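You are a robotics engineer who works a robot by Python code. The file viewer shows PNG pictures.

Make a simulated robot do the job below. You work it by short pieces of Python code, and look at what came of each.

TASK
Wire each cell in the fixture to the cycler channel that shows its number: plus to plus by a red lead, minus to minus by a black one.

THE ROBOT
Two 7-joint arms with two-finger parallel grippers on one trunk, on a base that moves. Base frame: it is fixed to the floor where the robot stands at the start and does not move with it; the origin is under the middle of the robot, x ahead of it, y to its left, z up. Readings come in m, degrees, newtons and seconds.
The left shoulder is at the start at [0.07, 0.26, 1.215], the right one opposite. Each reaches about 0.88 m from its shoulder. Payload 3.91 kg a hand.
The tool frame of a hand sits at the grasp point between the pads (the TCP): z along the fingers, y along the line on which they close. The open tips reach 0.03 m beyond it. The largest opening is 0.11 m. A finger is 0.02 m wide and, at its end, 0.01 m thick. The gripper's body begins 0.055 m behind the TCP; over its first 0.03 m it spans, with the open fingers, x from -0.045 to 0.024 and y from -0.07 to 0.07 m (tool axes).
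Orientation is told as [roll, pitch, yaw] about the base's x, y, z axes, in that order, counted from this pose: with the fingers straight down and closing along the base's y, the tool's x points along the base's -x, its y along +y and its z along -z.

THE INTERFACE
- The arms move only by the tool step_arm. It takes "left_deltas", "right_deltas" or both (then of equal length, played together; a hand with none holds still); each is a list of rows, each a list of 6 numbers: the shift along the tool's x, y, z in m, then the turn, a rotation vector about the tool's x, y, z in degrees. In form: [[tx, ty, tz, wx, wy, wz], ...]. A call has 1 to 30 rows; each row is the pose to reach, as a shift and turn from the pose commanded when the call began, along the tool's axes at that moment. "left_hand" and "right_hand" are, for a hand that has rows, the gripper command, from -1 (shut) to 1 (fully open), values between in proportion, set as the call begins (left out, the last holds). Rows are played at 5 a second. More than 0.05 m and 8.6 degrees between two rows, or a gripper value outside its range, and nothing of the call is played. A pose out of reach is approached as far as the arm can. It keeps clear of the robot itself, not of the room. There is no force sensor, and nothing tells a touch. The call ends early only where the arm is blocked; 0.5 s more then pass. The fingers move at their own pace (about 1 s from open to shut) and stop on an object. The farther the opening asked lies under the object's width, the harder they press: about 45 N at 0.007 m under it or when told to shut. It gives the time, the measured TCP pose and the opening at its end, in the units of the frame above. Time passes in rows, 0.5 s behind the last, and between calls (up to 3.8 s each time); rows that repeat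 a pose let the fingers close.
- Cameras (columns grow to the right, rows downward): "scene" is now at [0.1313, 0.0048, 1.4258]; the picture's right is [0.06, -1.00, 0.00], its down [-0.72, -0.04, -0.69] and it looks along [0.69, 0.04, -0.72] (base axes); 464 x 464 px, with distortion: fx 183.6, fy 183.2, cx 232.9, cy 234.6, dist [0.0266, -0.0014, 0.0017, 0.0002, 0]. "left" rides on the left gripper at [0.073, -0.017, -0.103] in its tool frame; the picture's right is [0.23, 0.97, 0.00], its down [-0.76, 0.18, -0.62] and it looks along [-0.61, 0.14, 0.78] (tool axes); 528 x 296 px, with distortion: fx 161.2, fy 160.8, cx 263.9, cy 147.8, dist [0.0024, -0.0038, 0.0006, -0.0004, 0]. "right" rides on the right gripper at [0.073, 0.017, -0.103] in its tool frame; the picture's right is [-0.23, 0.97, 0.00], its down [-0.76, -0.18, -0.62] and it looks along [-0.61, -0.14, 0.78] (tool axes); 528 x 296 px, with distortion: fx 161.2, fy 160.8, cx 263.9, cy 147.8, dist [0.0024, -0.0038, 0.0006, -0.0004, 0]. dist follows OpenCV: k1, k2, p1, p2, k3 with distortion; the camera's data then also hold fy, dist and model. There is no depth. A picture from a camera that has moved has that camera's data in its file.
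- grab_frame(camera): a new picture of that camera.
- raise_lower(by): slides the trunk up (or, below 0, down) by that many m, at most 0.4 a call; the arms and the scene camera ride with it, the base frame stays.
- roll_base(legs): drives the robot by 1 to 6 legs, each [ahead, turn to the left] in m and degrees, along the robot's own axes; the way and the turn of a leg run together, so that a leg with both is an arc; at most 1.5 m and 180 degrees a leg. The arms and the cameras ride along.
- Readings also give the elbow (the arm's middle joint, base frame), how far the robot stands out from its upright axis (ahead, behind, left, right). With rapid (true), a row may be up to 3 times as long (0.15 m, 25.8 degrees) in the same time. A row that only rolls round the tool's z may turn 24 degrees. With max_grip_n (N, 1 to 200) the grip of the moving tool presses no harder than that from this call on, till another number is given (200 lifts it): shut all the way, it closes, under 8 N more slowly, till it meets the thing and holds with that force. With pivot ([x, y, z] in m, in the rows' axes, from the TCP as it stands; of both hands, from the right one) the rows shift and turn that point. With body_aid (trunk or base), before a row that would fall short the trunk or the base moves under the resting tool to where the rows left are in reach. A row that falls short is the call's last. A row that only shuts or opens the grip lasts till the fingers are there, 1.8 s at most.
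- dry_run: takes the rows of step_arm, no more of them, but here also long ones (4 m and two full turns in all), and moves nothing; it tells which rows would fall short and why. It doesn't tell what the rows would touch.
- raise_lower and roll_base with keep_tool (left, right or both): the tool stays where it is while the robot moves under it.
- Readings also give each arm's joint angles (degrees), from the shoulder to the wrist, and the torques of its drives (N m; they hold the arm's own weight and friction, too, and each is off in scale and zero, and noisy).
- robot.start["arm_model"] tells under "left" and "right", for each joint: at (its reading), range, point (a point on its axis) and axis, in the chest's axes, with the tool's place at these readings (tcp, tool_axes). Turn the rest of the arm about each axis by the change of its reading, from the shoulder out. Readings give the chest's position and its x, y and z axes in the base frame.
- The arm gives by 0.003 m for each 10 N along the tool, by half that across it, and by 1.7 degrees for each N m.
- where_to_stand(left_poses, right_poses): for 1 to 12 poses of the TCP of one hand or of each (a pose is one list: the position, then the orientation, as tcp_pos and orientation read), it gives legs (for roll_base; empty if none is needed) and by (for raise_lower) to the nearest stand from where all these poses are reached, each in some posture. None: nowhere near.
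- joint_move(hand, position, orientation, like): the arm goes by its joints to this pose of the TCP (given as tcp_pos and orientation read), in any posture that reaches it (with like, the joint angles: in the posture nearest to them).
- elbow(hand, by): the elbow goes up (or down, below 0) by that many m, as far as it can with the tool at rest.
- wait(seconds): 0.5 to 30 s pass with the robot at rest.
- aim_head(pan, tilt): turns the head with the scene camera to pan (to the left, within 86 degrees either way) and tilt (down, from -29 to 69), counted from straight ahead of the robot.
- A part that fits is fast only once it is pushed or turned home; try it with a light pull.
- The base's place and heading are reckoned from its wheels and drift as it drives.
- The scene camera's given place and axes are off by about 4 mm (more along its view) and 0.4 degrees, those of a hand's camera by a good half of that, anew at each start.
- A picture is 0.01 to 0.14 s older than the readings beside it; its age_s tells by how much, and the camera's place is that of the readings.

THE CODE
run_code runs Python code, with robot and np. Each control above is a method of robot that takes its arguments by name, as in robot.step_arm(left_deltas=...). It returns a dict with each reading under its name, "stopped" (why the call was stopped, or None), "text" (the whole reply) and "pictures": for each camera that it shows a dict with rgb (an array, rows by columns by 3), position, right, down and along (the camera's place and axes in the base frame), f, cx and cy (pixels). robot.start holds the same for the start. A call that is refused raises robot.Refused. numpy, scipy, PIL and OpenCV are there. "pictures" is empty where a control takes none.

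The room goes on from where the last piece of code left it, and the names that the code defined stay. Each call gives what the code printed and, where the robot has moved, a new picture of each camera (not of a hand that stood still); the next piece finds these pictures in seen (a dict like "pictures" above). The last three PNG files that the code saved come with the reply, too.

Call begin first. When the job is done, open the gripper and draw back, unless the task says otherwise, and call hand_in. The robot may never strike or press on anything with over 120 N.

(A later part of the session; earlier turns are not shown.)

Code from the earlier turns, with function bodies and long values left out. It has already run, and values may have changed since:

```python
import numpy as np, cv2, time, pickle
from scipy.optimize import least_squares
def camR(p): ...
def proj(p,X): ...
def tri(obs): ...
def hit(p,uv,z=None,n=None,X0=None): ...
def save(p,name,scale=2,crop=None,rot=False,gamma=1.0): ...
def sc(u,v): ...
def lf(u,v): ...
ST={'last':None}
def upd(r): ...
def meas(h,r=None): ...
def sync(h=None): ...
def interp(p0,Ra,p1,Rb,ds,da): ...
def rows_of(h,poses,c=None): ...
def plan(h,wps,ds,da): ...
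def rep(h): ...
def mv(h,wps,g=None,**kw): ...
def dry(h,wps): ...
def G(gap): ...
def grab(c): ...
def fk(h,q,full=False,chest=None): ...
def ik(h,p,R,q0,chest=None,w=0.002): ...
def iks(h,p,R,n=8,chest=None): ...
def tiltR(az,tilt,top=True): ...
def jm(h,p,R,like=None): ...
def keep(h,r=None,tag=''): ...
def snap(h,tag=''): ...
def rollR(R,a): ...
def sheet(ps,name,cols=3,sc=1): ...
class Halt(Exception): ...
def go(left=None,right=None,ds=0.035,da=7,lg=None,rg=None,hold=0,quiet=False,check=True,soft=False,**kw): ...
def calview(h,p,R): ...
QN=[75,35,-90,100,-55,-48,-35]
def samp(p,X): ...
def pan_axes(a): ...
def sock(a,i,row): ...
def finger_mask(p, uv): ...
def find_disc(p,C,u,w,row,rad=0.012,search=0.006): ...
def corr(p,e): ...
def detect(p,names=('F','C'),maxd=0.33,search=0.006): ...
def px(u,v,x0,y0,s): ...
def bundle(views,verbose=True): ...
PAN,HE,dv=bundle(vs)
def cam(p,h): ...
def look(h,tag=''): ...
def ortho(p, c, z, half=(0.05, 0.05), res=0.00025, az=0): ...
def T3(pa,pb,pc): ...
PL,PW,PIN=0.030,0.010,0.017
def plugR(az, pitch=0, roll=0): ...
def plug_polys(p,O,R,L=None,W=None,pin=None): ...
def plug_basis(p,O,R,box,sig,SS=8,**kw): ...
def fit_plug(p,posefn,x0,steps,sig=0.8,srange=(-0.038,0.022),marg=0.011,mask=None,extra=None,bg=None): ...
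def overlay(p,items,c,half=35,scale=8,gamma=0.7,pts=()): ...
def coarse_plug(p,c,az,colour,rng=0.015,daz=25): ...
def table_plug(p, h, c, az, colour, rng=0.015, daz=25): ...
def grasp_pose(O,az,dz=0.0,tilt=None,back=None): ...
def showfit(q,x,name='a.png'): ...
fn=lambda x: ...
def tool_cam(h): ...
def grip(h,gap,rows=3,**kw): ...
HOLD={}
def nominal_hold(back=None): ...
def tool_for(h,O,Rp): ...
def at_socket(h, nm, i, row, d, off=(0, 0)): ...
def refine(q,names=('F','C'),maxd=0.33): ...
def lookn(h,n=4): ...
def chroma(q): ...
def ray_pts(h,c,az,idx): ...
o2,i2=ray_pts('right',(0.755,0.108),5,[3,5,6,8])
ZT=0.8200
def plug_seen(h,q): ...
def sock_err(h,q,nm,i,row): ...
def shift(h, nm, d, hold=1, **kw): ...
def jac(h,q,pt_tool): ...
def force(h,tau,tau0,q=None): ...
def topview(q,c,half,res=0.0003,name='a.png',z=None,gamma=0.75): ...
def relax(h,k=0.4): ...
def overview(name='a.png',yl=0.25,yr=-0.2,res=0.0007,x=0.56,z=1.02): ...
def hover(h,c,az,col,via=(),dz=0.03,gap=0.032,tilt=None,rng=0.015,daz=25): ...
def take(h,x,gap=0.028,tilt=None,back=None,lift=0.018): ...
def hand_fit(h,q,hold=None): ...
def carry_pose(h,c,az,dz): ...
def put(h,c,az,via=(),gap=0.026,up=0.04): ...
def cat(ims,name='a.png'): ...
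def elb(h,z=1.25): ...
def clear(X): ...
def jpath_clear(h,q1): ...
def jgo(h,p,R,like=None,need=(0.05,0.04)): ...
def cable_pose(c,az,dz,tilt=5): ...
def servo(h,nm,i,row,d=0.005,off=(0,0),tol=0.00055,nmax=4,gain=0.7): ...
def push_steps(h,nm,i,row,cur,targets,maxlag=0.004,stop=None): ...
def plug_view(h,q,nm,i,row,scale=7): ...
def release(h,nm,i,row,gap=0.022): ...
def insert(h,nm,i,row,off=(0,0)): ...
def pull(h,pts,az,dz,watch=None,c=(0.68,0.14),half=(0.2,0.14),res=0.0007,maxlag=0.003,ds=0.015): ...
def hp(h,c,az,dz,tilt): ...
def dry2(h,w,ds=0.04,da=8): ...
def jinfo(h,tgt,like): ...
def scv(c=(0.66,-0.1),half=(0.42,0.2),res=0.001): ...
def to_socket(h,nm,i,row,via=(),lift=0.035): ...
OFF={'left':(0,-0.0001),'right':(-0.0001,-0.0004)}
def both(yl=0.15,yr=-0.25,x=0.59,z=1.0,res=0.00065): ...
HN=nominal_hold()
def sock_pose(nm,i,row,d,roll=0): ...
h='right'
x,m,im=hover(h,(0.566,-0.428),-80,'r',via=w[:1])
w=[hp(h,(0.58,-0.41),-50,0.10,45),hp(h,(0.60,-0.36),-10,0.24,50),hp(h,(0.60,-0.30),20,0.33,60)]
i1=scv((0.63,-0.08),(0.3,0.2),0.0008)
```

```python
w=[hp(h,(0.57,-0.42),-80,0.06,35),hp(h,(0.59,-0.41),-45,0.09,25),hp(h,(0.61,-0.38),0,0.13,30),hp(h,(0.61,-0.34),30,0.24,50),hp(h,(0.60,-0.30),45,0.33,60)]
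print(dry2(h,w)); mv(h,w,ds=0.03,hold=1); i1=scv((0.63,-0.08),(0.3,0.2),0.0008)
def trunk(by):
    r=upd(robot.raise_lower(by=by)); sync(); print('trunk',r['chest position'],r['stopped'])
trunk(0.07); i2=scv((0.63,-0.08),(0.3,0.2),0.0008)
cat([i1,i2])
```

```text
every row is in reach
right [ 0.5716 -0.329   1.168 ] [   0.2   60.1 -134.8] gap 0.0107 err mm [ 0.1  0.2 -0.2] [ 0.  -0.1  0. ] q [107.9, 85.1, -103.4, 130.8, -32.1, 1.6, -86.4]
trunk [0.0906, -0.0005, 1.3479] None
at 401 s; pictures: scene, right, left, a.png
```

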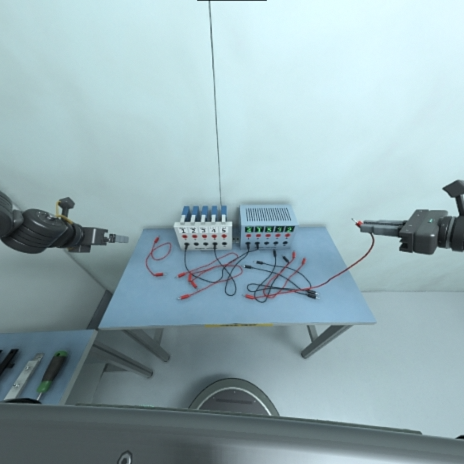

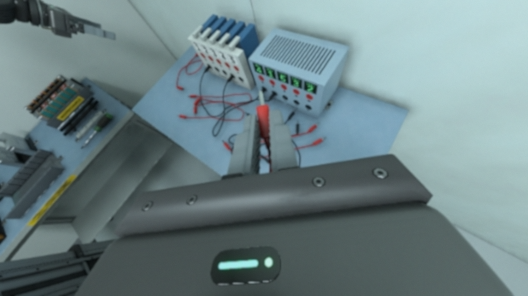

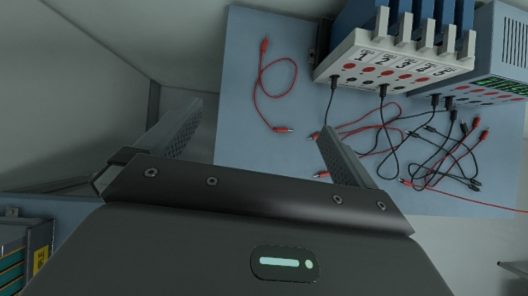

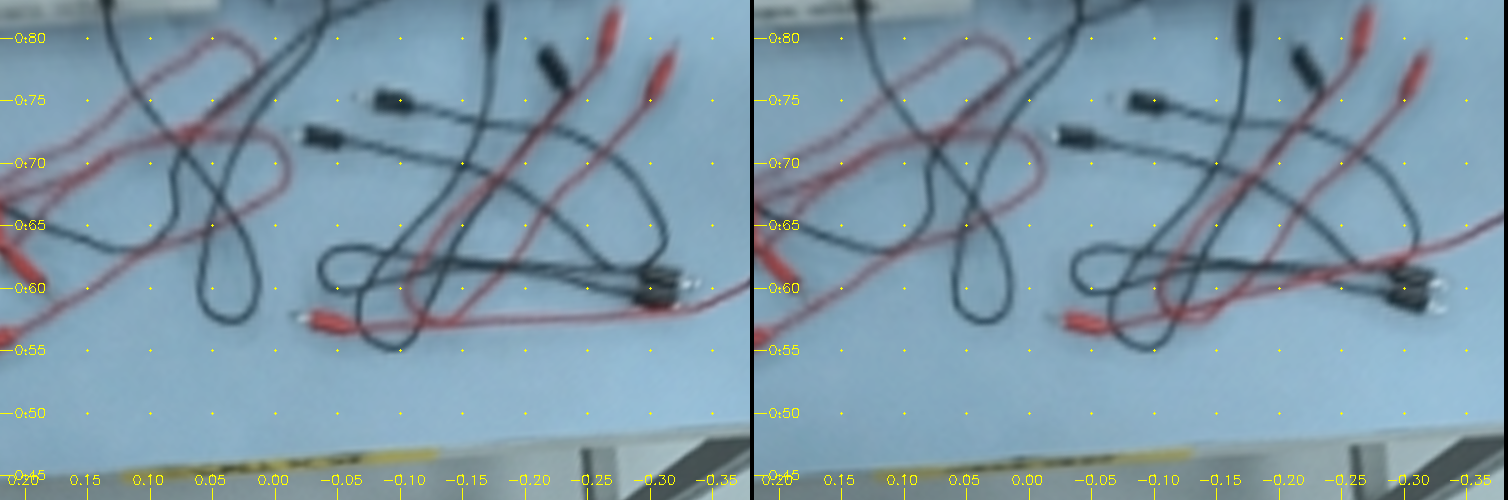

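```python
trunk(0.07)
w=[hp(h,(0.60,-0.15),55,0.53,68),hp(h,(0.60,-0.08),60,0.60,75),hp(h,(0.60,-0.08),60,0.64,75)]
print(dry2(h,w)); mv(h,w,ds=0.025,hold=3); print(ST['last']['right_elbow'])
save(grab('scene'),'a.png',3,(100,60,400,360)); save(look('left'),'b.png',2)
```

```text
trunk [0.0908, 0.0004, 1.4182] None
every row is in reach
right [ 0.579  -0.1165  1.4688] [   0.6   74.9 -119.5] gap 0.0107 err mm [-0.   0.8  1.6] [-0.2 -0.1 -0.1] q [115.2, 56.7, -93.7, 132.2, -23.4, -7.3, -65.1]
[0.3725, -0.5591, 1.5154]
at 408 s; pictures: scene, right, left, a.png, b.png
```

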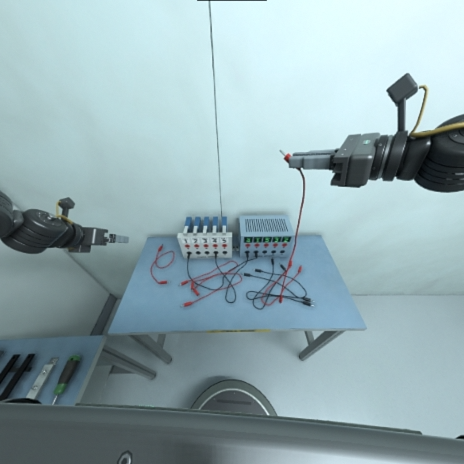

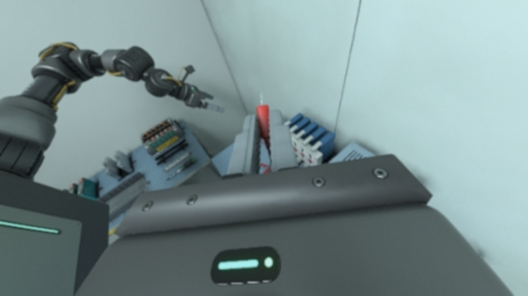

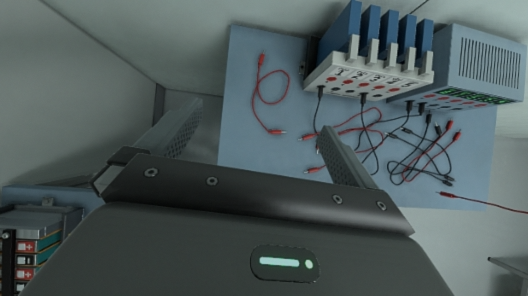

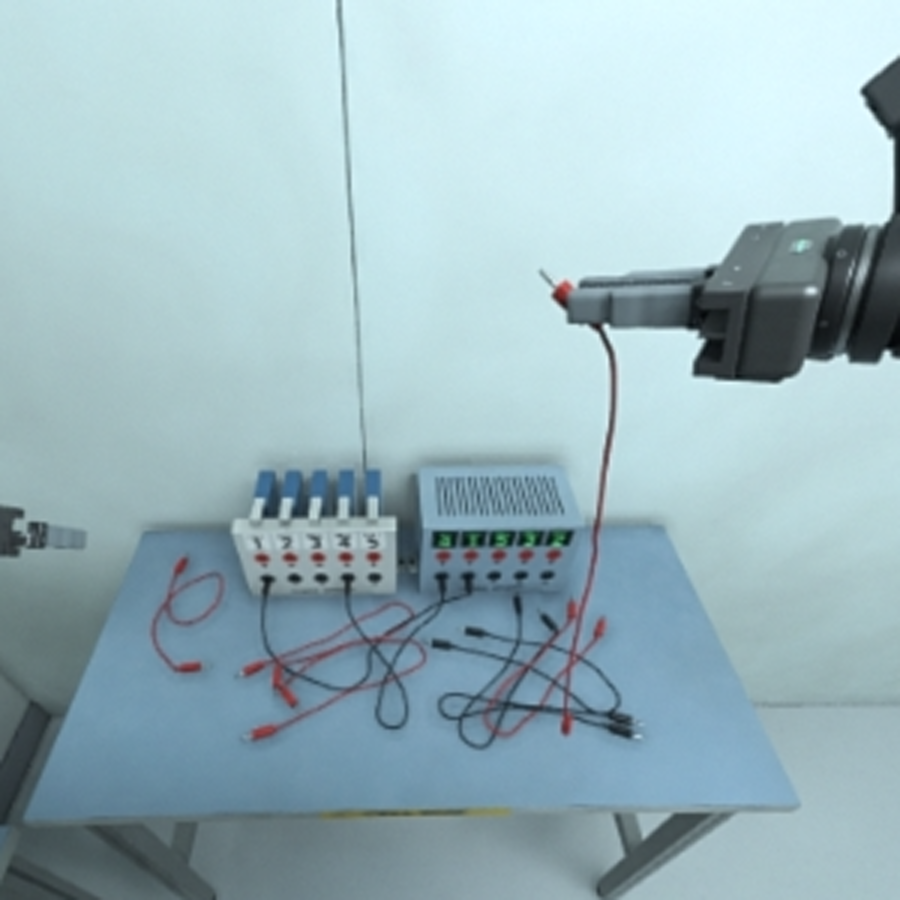

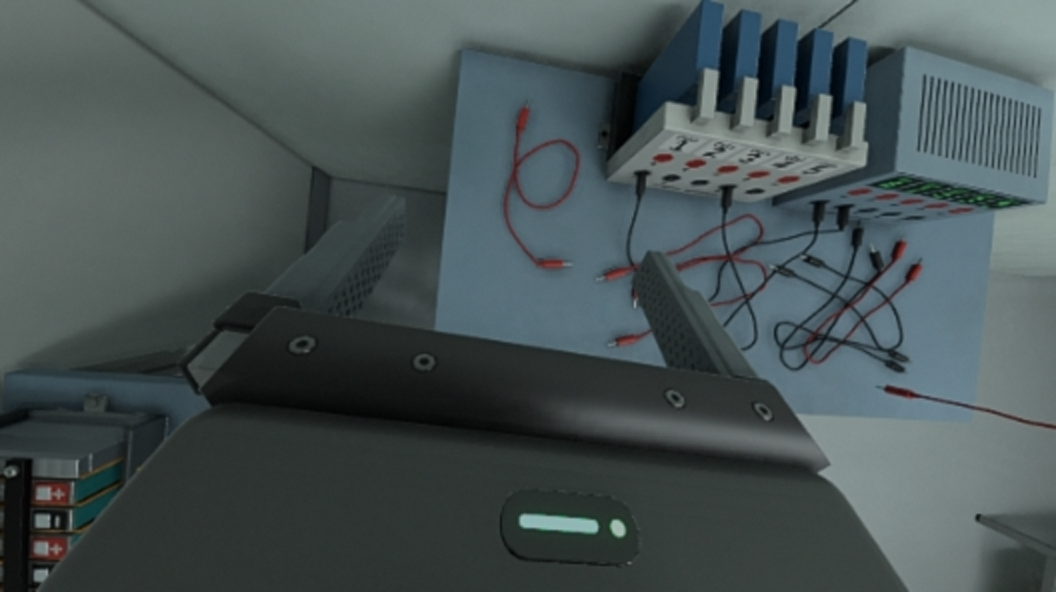

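```python
def wait(t): upd(robot.wait(seconds=t))
mv(h,[hp(h,(0.585,0.20),60,0.64,75)],ds=0.02,hold=2); wait(4)
sc_=grab('scene'); a=look('left'); 
cat([overlay(sc_,[],(190,280),half=(70,60),scale=5,gamma=.9),overlay(a,[],(360,170),half=(100,75),scale=4)])
```

```text
right [0.5647 0.1629 1.4682] [   0.4   74.9 -119.6] gap 0.0107 err mm [0.7 0.2 1. ] [-0.1 -0.   0. ] q [118.0, 9.1, -93.8, 115.4, -28.3, -32.7, -46.0]
at 420 s; pictures: scene, right, a.png
```

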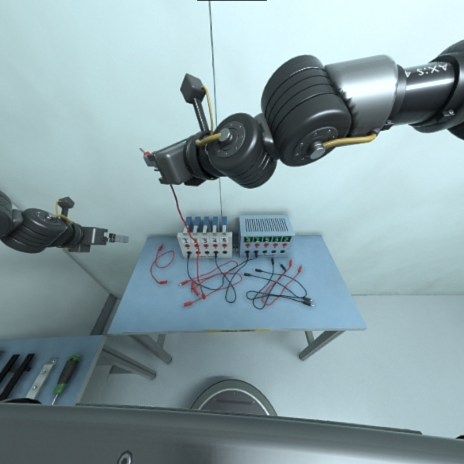

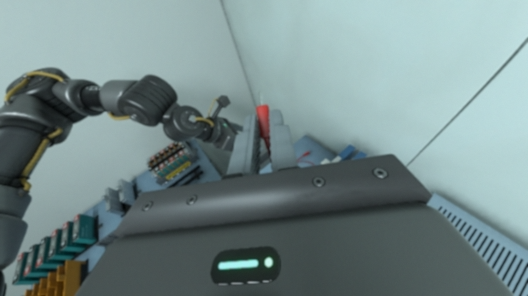

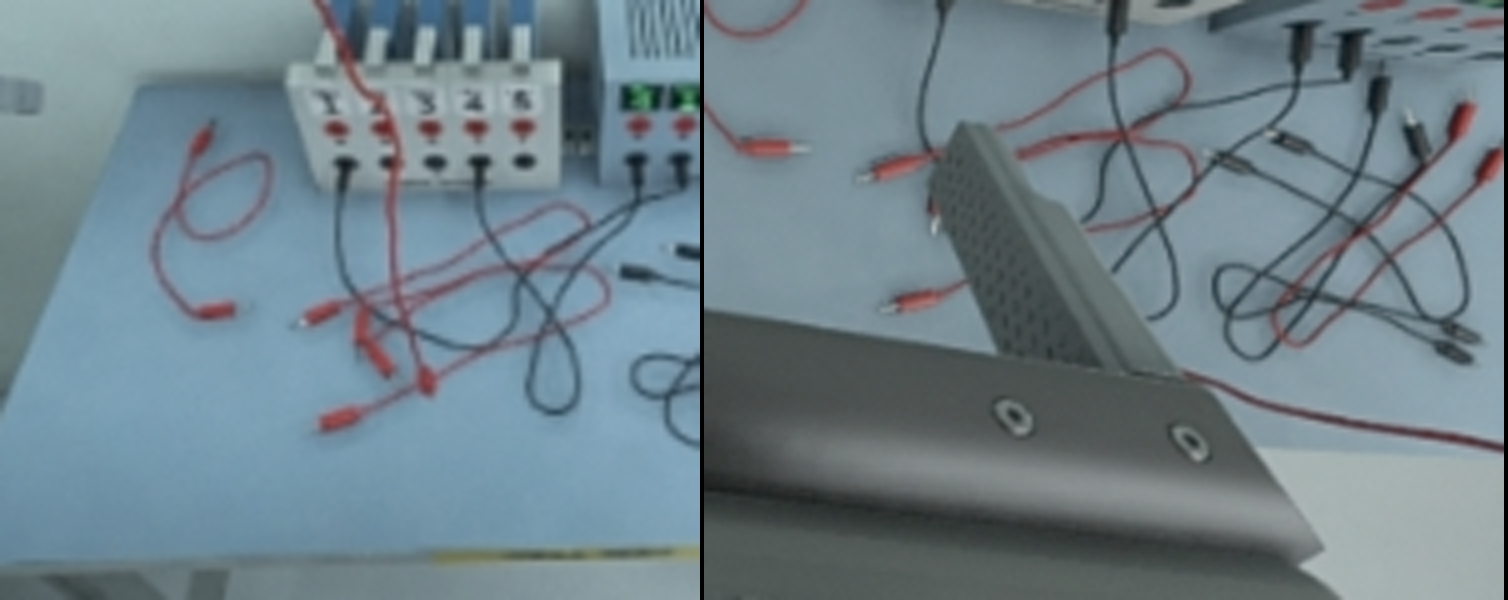

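```python
print(hit(sc_,(206.2,299.5),z=0.877))
trunk(-0.07)
O=meas(h)[0]+meas(h)[1]@HOLD[h][0]; print(O)
mv(h,[hp(h,(0.585,0.12),55,0.50,70),hp(h,(0.60,0.02),45,0.43,65)],ds=0.02,hold=1); i1=scv((0.63,0.05),(0.3,0.2),0.0008)
trunk(-0.07); i2=scv((0.63,0.05),(0.3,0.2),0.0008); cat([i1,i2])
```

```text
[0.5558 0.1358 0.877 ]
trunk [0.0903, -0.0002, 1.348] None
[0.586  0.2003 1.3963]
right [ 0.5698 -0.0101  1.263 ] [  -1.3   64.7 -135.6] gap 0.0107 err mm [-1.  -0.2 -1.6] [0.2 0.6 0.6] q [112.6, 26.0, -106.5, 137.1, -35.4, -47.2, -38.9]
trunk [0.0909, -0.0007, 1.2777] None
at 427 s; pictures: scene, right, left, a.png
```

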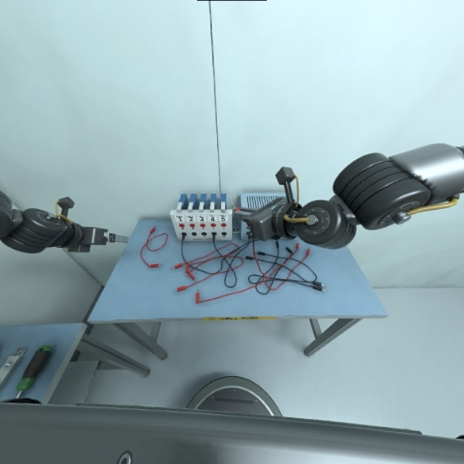

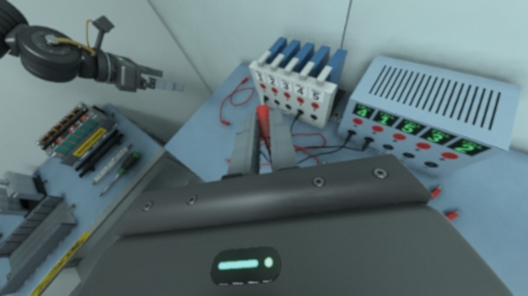

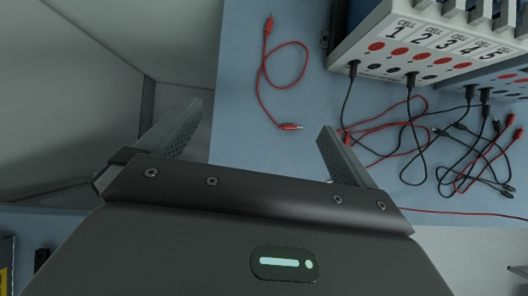

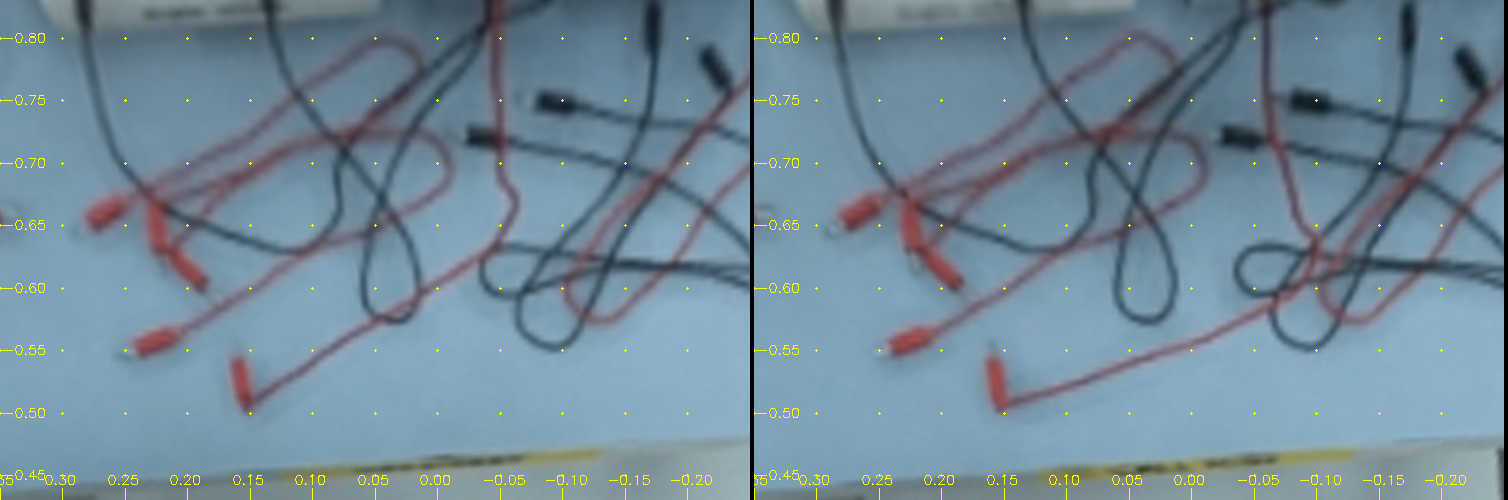

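```python
im3=to_socket(h,'C',0,1,via=[hp(h,(0.70,-0.03),20,0.24,55)],lift=0.02)
ok,ims=insert(h,'C',0,1,OFF[h]); cat([im3]+ims)
```

```text
right [ 0.7612 -0.042   0.9475] [   0.4   45.1 -175.6] gap 0.0107 err mm [-0.3 -0.2  0. ] [-0.3 -0.1 -0.1] q [92.9, 2.3, -123.7, 82.1, -45.6, -36.7, -16.3]
in hand now [ 0.4 -1. ]
  gap,right,up mm [ 6.57  0.41 -0.78] ang [0.  0.2] discs 12
  gap,right,up mm [ 6.15  0.61 -0.53] ang [0.  0.3] discs 11
  gap,right,up mm [ 5.66 -0.82 -1.16] ang [0.  0.2] discs 11
  gap,right,up mm [ 4.26 -0.07  0.06] ang [0.  0.2] discs 11
  cmd -2.0 seen [-1.   0.9 -0.3] lag 1.0 [0.  0.2] 10
  cmd -5.0 seen [-4.2  0.1 -0.4] lag 0.8 [-0.1  0.3] 8
  cmd -8.0 seen [-5.9  0.1 -0.4] lag 2.1 [-0.1 -0.1] 7
  cmd -14.0 seen [-11.2   0.1  -0.4] lag 2.8 [-0.1 -0.1] 5
  cmd -19.0 seen [-13.1   0.1  -0.5] lag 5.9 [-0.1 -0.6] 3
  cmd -21.5 seen [-16.4   0.1  -0.5] lag 5.1 [-0.1 -0.5] 3
  cmd -23.0 seen [-17.5   0.1  -0.4] lag 5.5 [-0.  -0.4] 3
  cmd -24.5 seen [-17.6   0.1  -0.7] lag 6.9 [-0.  -0.6] 3
  cmd -15.4 seen [-17.4   0.1  -0.3] lag -2.1 [0.  0.5] 3
  cmd -17.9 seen [-17.4   0.   -0.4] lag 0.4 [-0.   0.1] 3
seated C 0 1
at 442 s; pictures: scene, right, a.png
```

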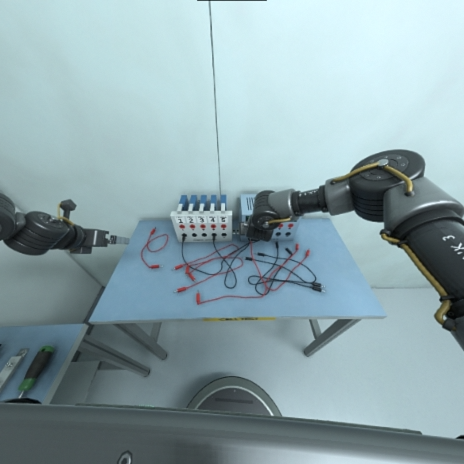

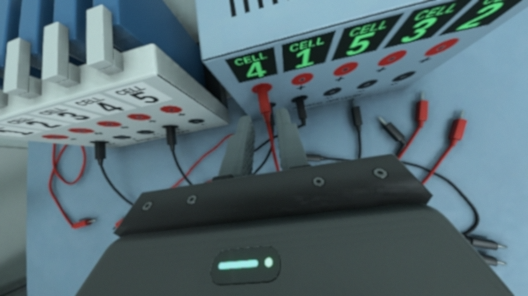

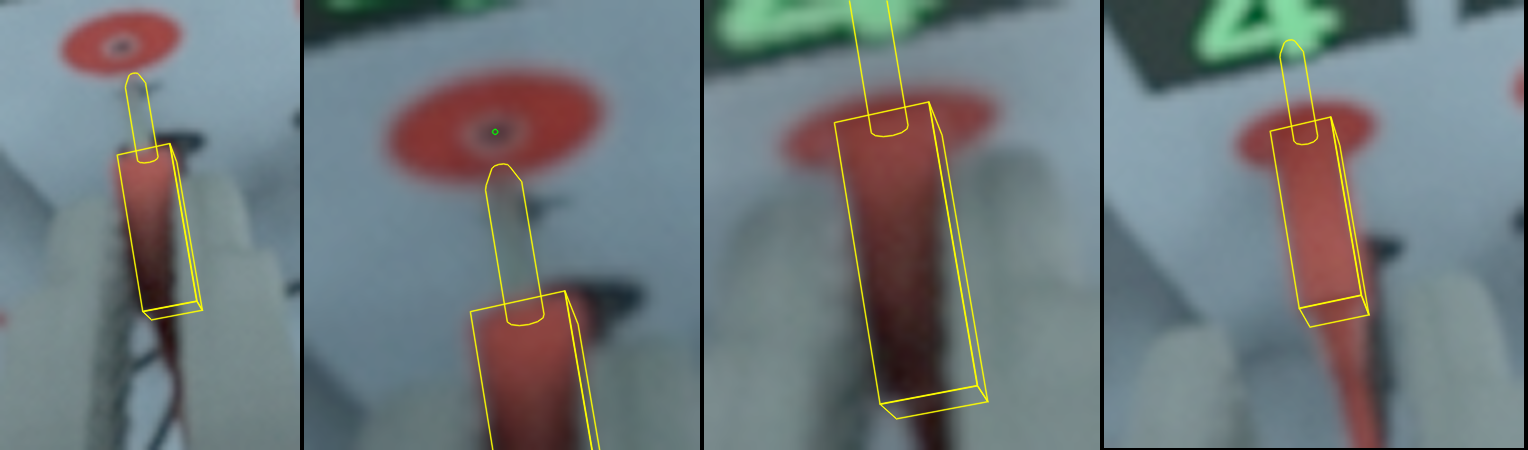

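```python
def refine(q,names=('F','C'),maxd=0.33):
    det=detect(q,names,maxd=maxd)
    if len(det)<1: return q,det
    X=np.array([sock(PAN[d[0]],d[1],d[2]) for d in det]);uv=np.array([d[3] for d in det])
    so=least_squares(lambda e:np.r_[((proj(corr(q,e),X)-uv)/0.08).ravel(),e/[.6,.6,.6,.08,.08,.08]],np.zeros(6),loss='soft_l1',f_scale=2)
    r=corr(q,so.x); r['adj']=so.x; r['nd']=len(det)
    return r,det
w=[([0.66,0.0,1.02],tiltR(10,40)),([0.56,0.13,0.96],tiltR(12,40))]
print(dry2(h,w+[grasp_pose((0.545,0.16),12,0.0)]))
x,m,im=hover(h,(0.543,0.158),10,'r',via=w); rep(h); cat([im])
```

```text
every row is in reach
plug at [ 0.5374  0.1546 12.5363] res 6.2 match 0.88
right [0.5084 0.1526 0.878 ] [   0.    45.3 -169.9] gap 0.0317 err mm [-0.9  0.3 -0.2] [ 0.  -0.2  0.1] q [43.8, -8.1, -91.4, 92.2, -18.4, -93.2, -77.5]
at 448 s; pictures: scene, right, a.png
```

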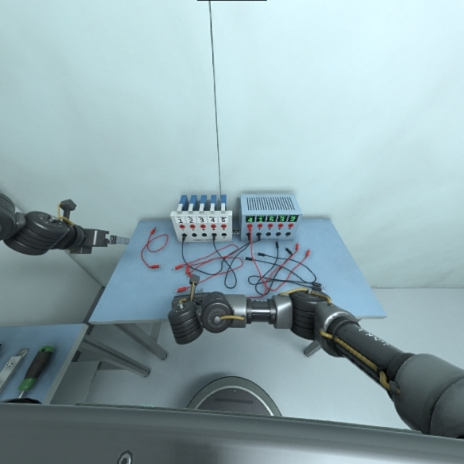

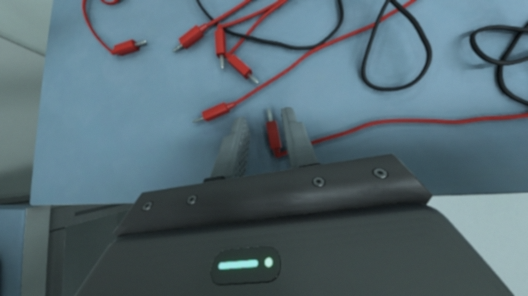

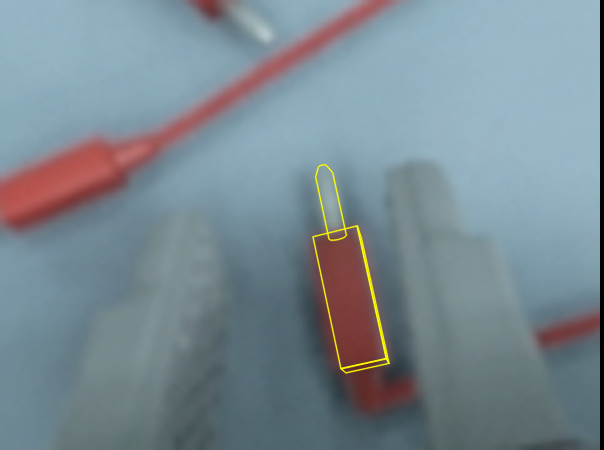

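```python
print(ST['last']['right_elbow'])
im2,q=take(h,x,gap=0.026)
assert 0.0095<ST['last'][h+'_finger_gap']<0.0115
im3=to_socket(h,'F',3,1,via=[carry_pose(h,(0.56,0.14),15,0.10),carry_pose(h,(0.66,0.12),10,0.16)],lift=0.02); print(ST['last']['right_elbow'])
ok,ims=insert(h,'F',3,1,OFF[h]); cat([im2]+ims)
```

```text
[0.4163, -0.177, 1.0179]
gap 0.0106 0.0106 touch mm 0.0 1.0 in hand (along, left) mm [ 0.6 -0.5] res 4.8
right [0.7526 0.12   0.9474] [   0.    45.2 -175.8] gap 0.0106 err mm [ 1.3 -0.2  0.1] [ 0.  -0.2 -0.1] q [54.2, -11.4, -64.8, 61.1, -15.8, -71.9, -102.4]
in hand now [ 0.9 -1.2]
[0.4639, -0.1607, 1.0825]
  gap,right,up mm [ 6.61 -0.89 -1.49] ang [-0.   0.2] discs 7
  gap,right,up mm [ 5.8  -0.93 -0.64] ang [-0.   0.1] discs 9
  gap,right,up mm [ 5.39  0.2  -1.03] ang [-0.   0.1] discs 8
  gap,right,up mm [ 5.28 -0.07 -0.28] ang [-0.   0.2] discs 8
  cmd -2.0 seen [-1.1 -0.5 -0.8] lag 0.9 [-0.   0.1] 7
  cmd -5.0 seen [-4.2 -0.3 -0.5] lag 0.8 [-0.1 -0.2] 6
  cmd -8.0 seen [-6.4 -0.4 -0.7] lag 1.6 [ 0.  -0.3] 5
  cmd -14.0 seen [-11.3  -0.3  -0.6] lag 2.7 [-0.1 -0.4] 4
  cmd -19.0 seen [-15.5  -0.3  -0.6] lag 3.5 [ 0.1 -0.3] 2
  cmd -21.5 seen [-17.1  -0.3  -0.6] lag 4.4 [ 0.1 -0.4] 2
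  cmd -23.0 seen [-17.3  -0.3  -0.4] lag 5.7 [ 0.1 -0.5] 2
  cmd -24.5 seen [-17.3  -0.3  -0.5] lag 7.2 [-0.  -0.6] 2
  cmd -15.1 seen [-17.3  -0.3  -0.3] lag -2.2 [-0.1  0. ] 2
  cmd -17.6 seen [-17.3  -0.3  -0.4] lag 0.3 [-0. -0.] 2
seated F 3 1
at 466 s; pictures: scene, right, a.png
```

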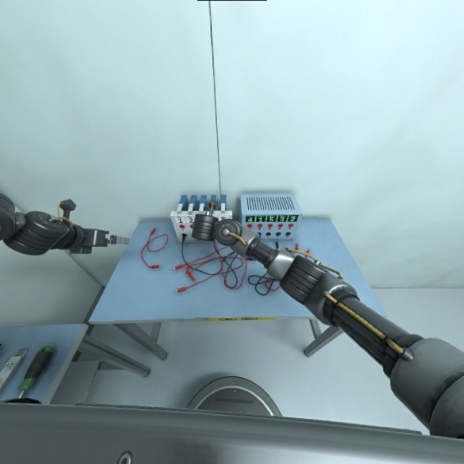

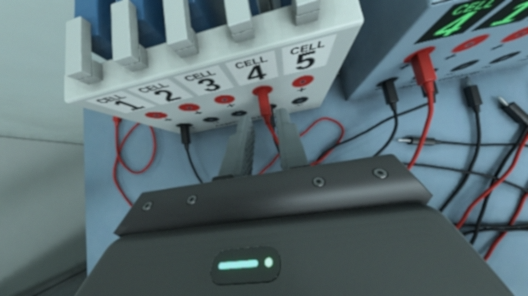

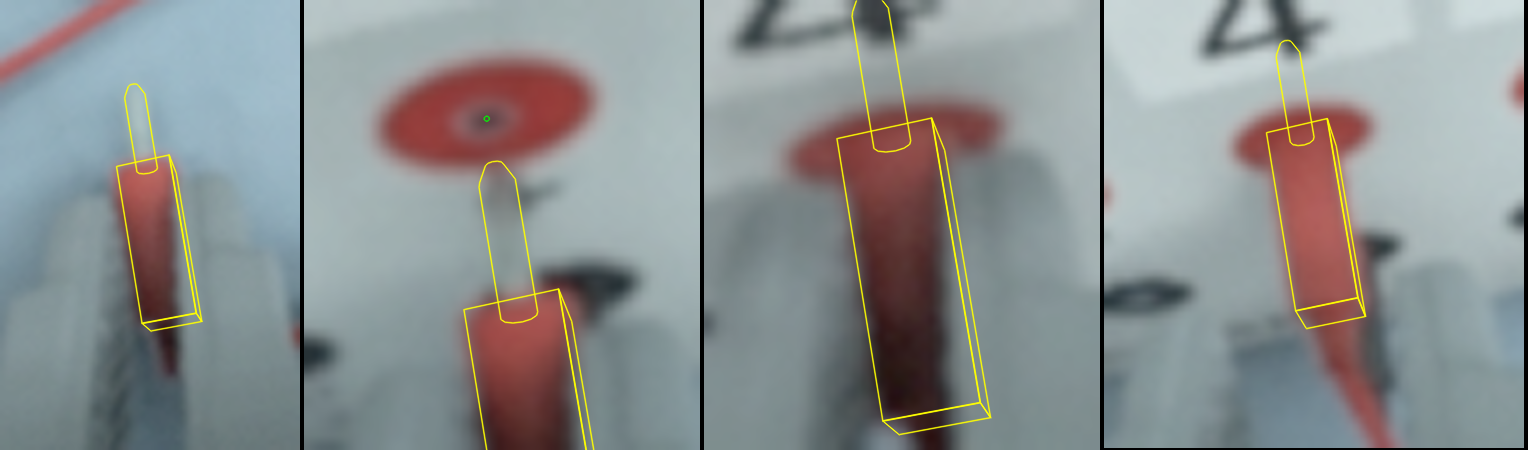

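```python
mv(h,[([0.69,0.08,1.03],tiltR(4,42))],quiet=True); elb(h,1.27)
mv(h,[([0.62,-0.16,1.0],tiltR(0,33))],g=1,hold=2); relax(h)
b=lookn('right',2); topview(b,(0.67,-0.13),(0.28,0.18),0.0004,'a.png');
```

```text
elbow [0.4424, -0.1319, 1.065] None
right [0.6897 0.0812 1.0294] [   0.    42.1 -175.8] gap 0.0218 err mm [-0.3  1.2 -0.6] [ 0.  -0.1  0.2] q [47.8, -17.2, -32.2, 78.9, -79.3, -99.3, -69.7]
right [ 0.6182 -0.1578  0.9996] [ -0.1  32.8 179.9] gap 0.1095 err mm [-1.8  2.2 -0.4] [ 0.1  0.2 -0. ] q [18.9, -5.0, -10.2, 122.2, -21.0, -110.4, -151.4]
at 472 s; pictures: scene, right, a.png
```

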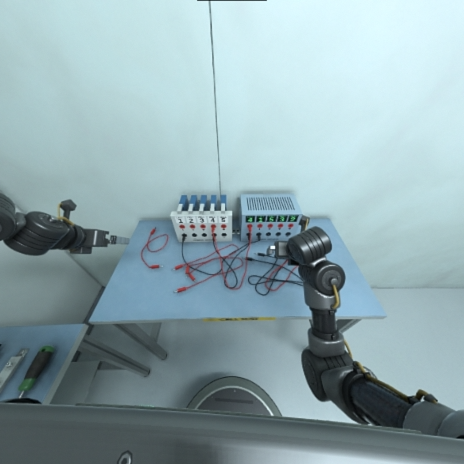

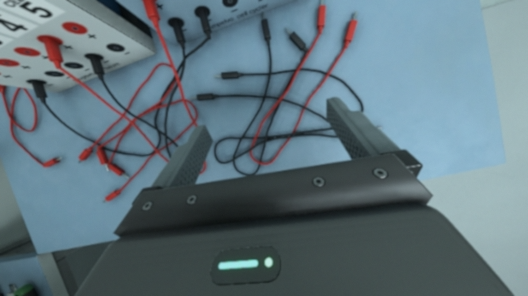

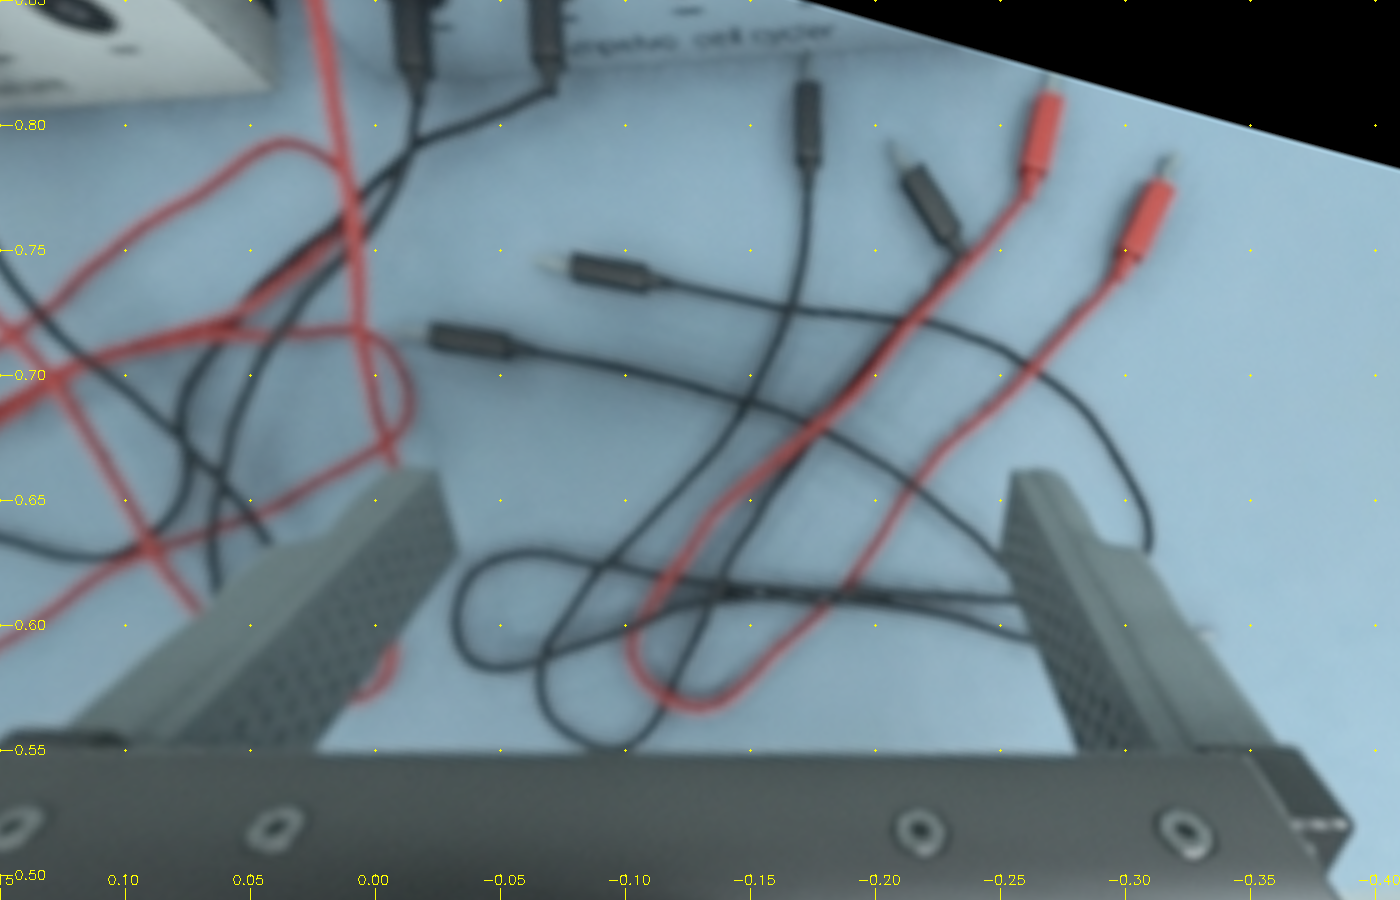

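```python
tgt=(np.array([0.60,-0.36,1.06]),tiltR(0,35))
q=jinfo(h,tgt,QN)
def home(h,p=None,R=None):
    p=np.array(p if p is not None else [0.60,0.38 if h=='left' else -0.36,1.06]); R=tiltR(0,35) if R is None else R
    return jgo(h,p,R,QN)
home(h)
cp=(0.665,-0.303);caz=20
mv(h,[cable_pose(cp,caz,0.10,10),cable_pose(cp,caz,0.035,5)],g=G(0.02),hold=2); relax(h)
b=look(h); topview(b,(0.66,-0.30),(0.08,0.07),0.0002,'a.png',z=ZT+0.003);
```

```text
[ 105.   61. -110.  130.  -65.  -31.  -26.] 0.0000 [0.1497 0.1273] max x 0.730
[[0.62, -0.16, 1.0], [0.66, -0.12, 1.09], [0.68, -0.08, 1.15], [0.67, -0.05, 1.17], [0.67, -0.06, 1.16], [0.67, -0.1, 1.13], [0.66, -0.17, 1.1], [0.64, -0.26, 1.08], [0.6, -0.36, 1.06]]
joint path: q [ 105.   61. -110.  130.  -65.  -31.  -26.] e 0.0000 clear [0.1497 0.1273]
right [ 0.6004 -0.3606  1.0595] [  -0.2   35.3 -180. ] gap 0.1095 err mm [ 0.4 -0.6 -0.5] [ 0.2 -0.3  0.1] q [105.4, 61.1, -109.4, 129.9, -65.9, -30.3, -26.2]
right [ 0.6635 -0.3048  0.8849] [  -0.2    4.9 -159.9] gap 0.0203 err mm [ 1.  -0.9 -0.9] [0.2 0.2 0.1] q [87.5, 34.9, -114.4, 84.4, -59.8, -1.9, -60.2]
at 478 s; pictures: scene, right, a.png
```

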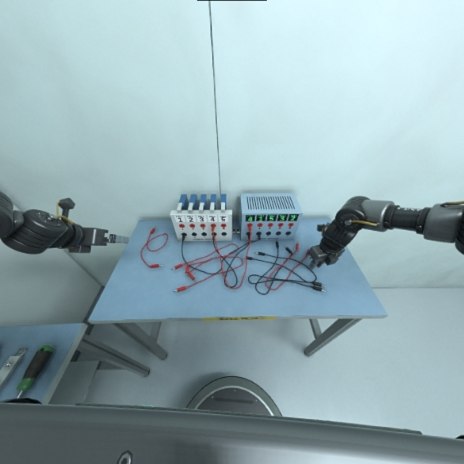

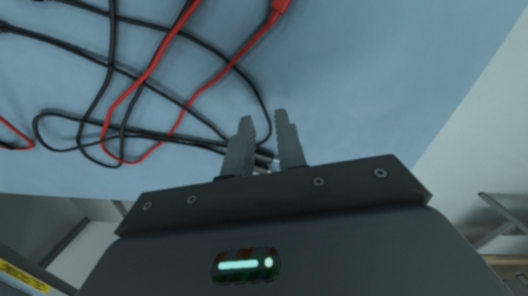

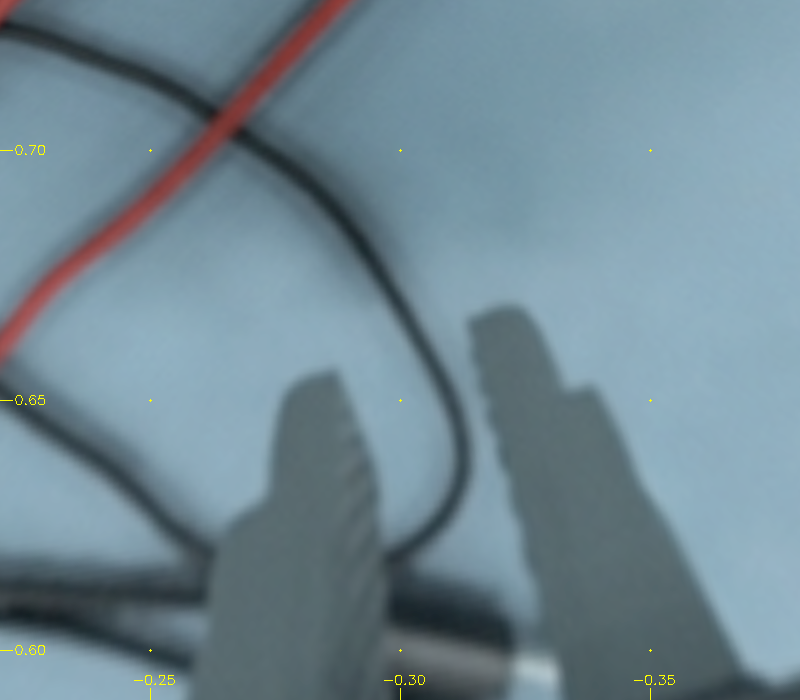

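```python
cp=(0.649,-0.311);caz=15
mv(h,[cable_pose(cp,caz,0.015),cable_pose(cp,caz,0.0003)],ds=0.008,hold=1,quiet=True)
g=grip(h,0.0003,4); print(g); assert g>0.0015
ims=[]
for c1,dz in [((0.69,-0.37),0.02),((0.71,-0.45),0.04),((0.72,-0.53),0.08),((0.72,-0.58),0.14)]:
    r=mv(h,[cable_pose(c1,caz,dz)],ds=0.015,hold=1,quiet=True); print(r['right_finger_gap']); ims.append(scv((0.68,-0.24),(0.3,0.19),0.0008))
sheet(ims,'a.png',2)
```

```text
0.003
0.003
0.003
0.003
0.003
at 490 s; pictures: scene, right, a.png
```

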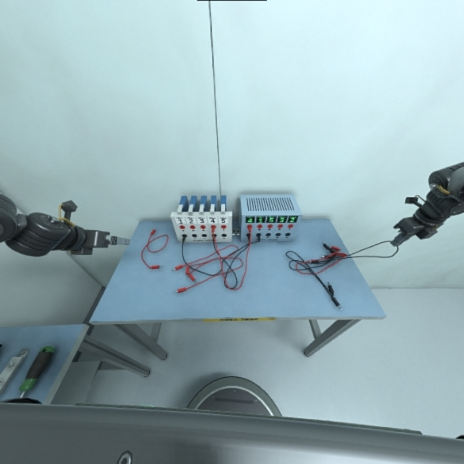

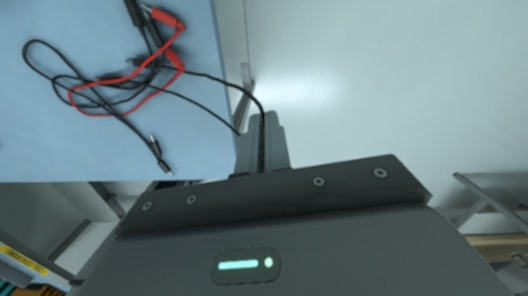

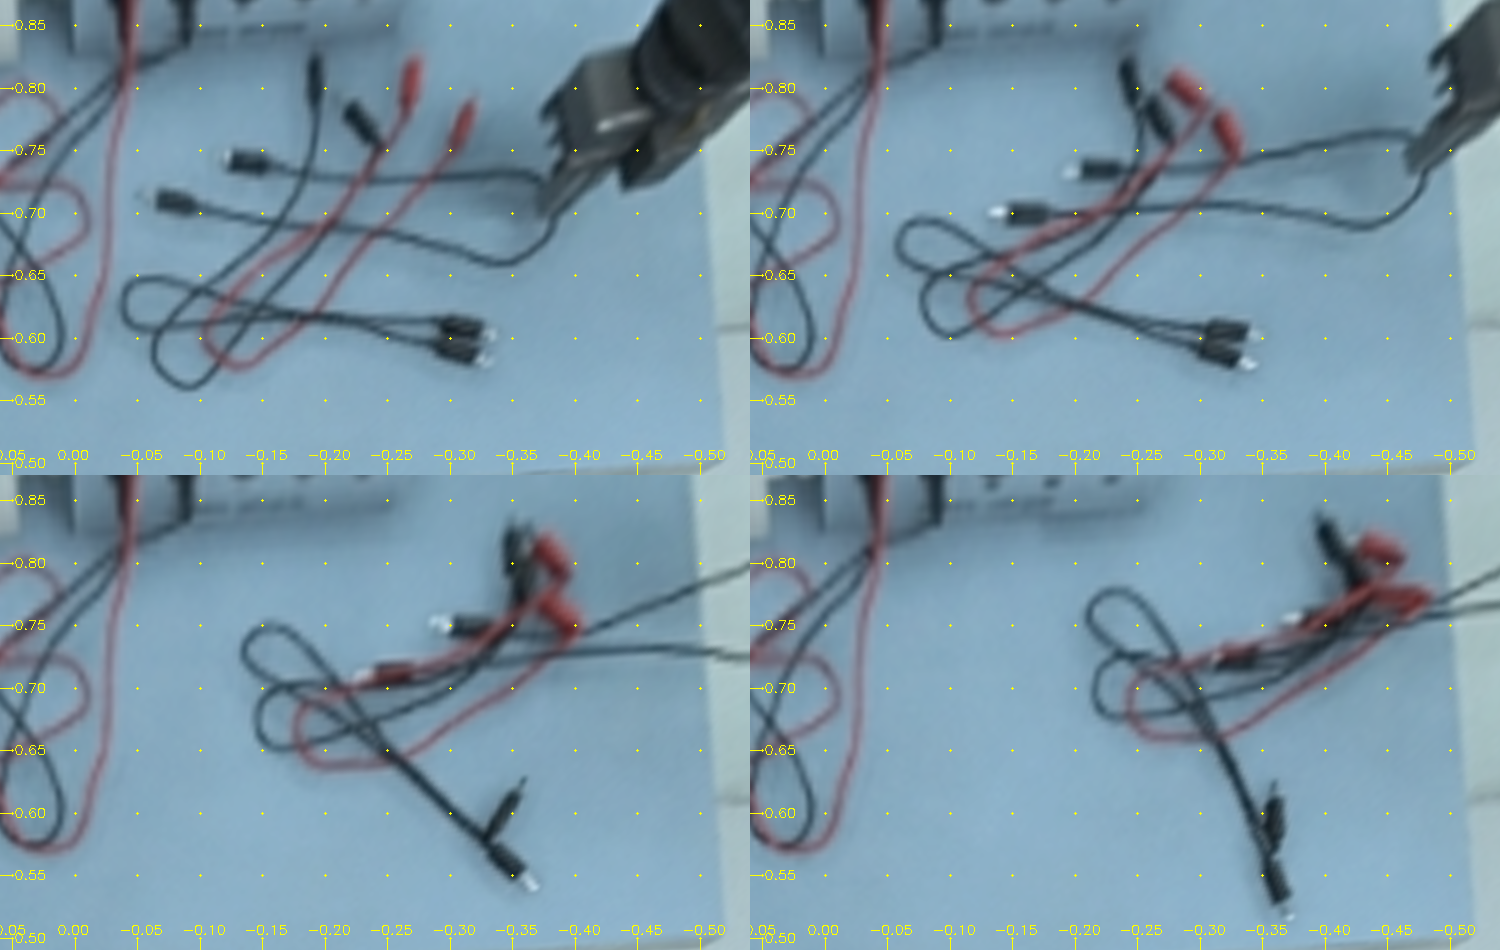

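```python
ims=[]
for c1,dz in [((0.72,-0.53),0.19),((0.72,-0.47),0.25),((0.72,-0.42),0.30),((0.72,-0.38),0.35)]:
    try: r=mv(h,[cable_pose(c1,caz,dz,5+60*(dz-0.14))],ds=0.012,hold=2,quiet=True)
    except Halt as e: print(e); break
    print(r['right_finger_gap']); ims.append(overlay(grab('scene'),[],(345,245),half=(85,75),scale=4,gamma=.9))
sheet(ims,'a.png',2); rep(h)
```

```text
0.003
0.003
0.003
0.003
right [ 0.7111 -0.3817  1.1999] [  -0.2   17.9 -165.2] gap 0.003 err mm [-0.1  0.6 -1.7] [ 0.3 -0.2 -0.1] q [124.0, 43.2, -117.6, 85.0, -71.9, 17.0, -62.7]
at 500 s; pictures: scene, right, a.png
```

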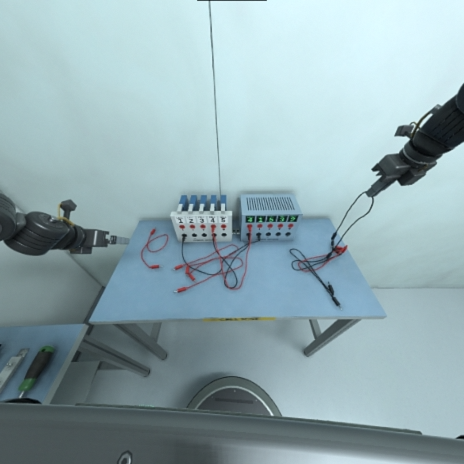

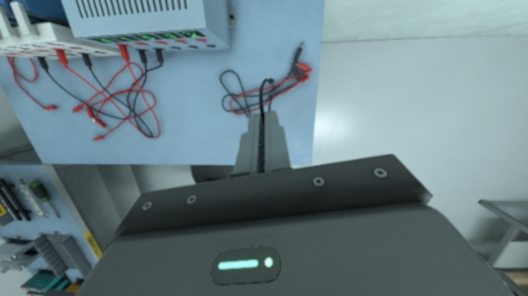

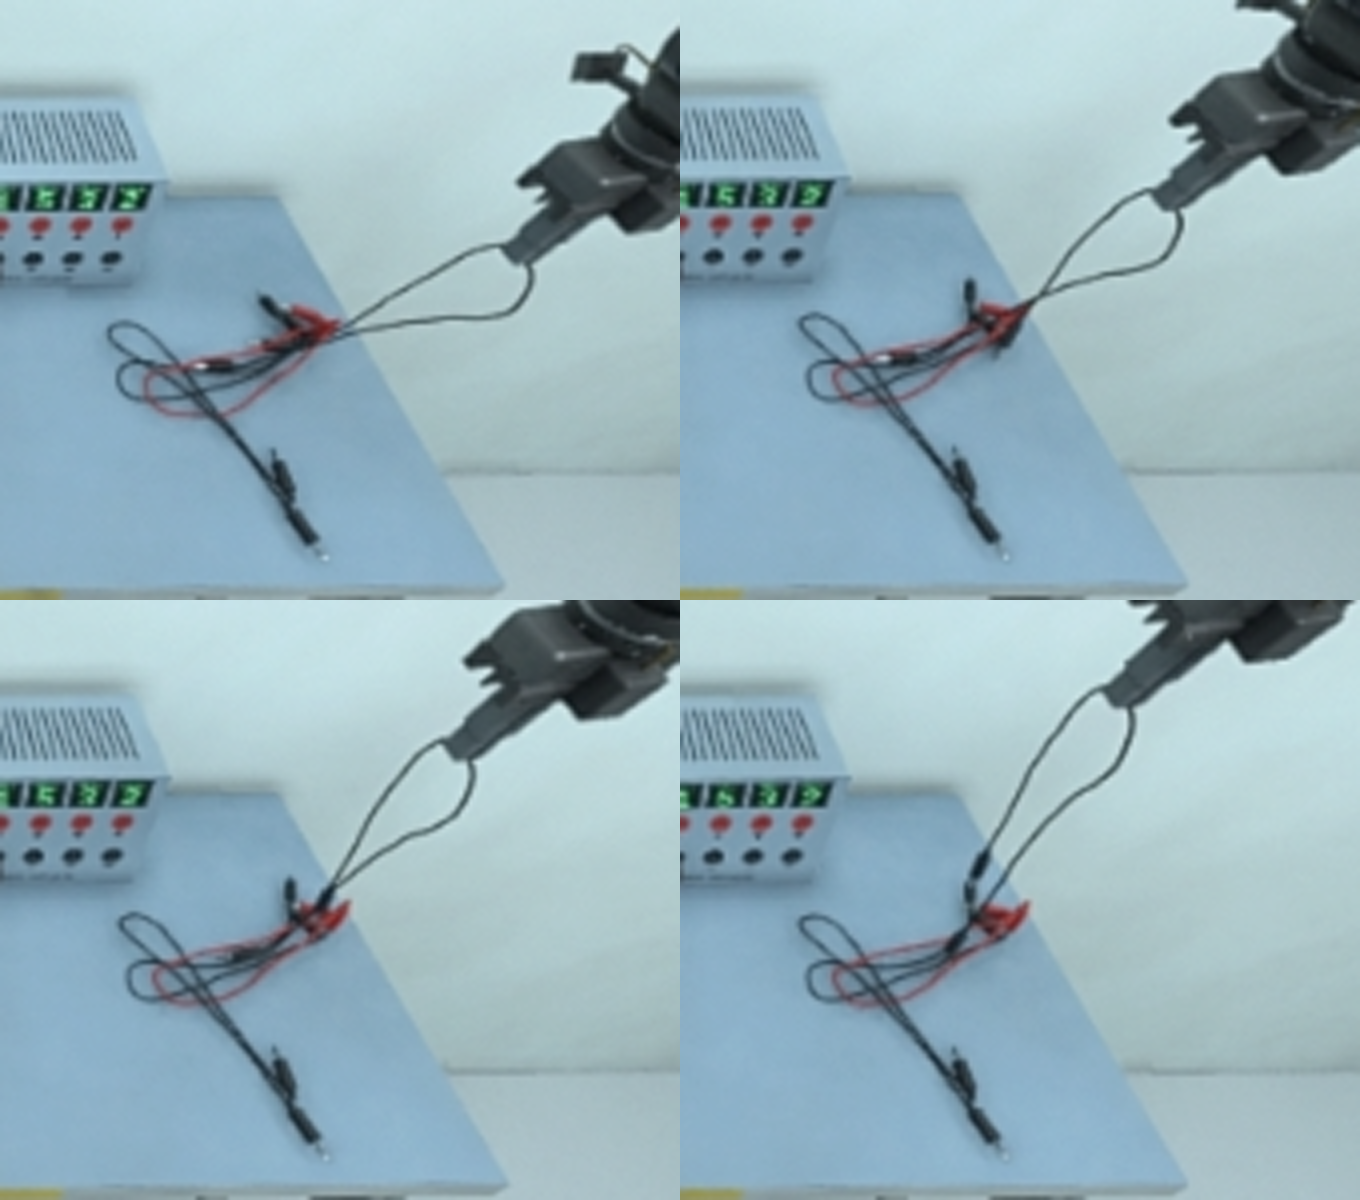

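```python
trunk(0.06); mv(h,[cable_pose((0.70,-0.14),30,0.41,18)],ds=0.02,hold=2); wait(3)
b=look(h); sc_=grab('scene'); cat([overlay(b,[],(264,90),half=(90,85),scale=4),overlay(sc_,[],(295,220),half=(70,85),scale=4,gamma=.9)])
```

```text
trunk [0.0909, -0.0011, 1.3424] None
right [ 0.6922 -0.1438  1.2624] [   0.1   17.6 -149.9] gap 0.003 err mm [0.2 0.8 0.8] [-0.3  0.3  0.1] q [119.8, 21.9, -107.4, 92.0, -69.3, 15.8, -47.6]
at 510 s; pictures: scene, right, left, a.png
```

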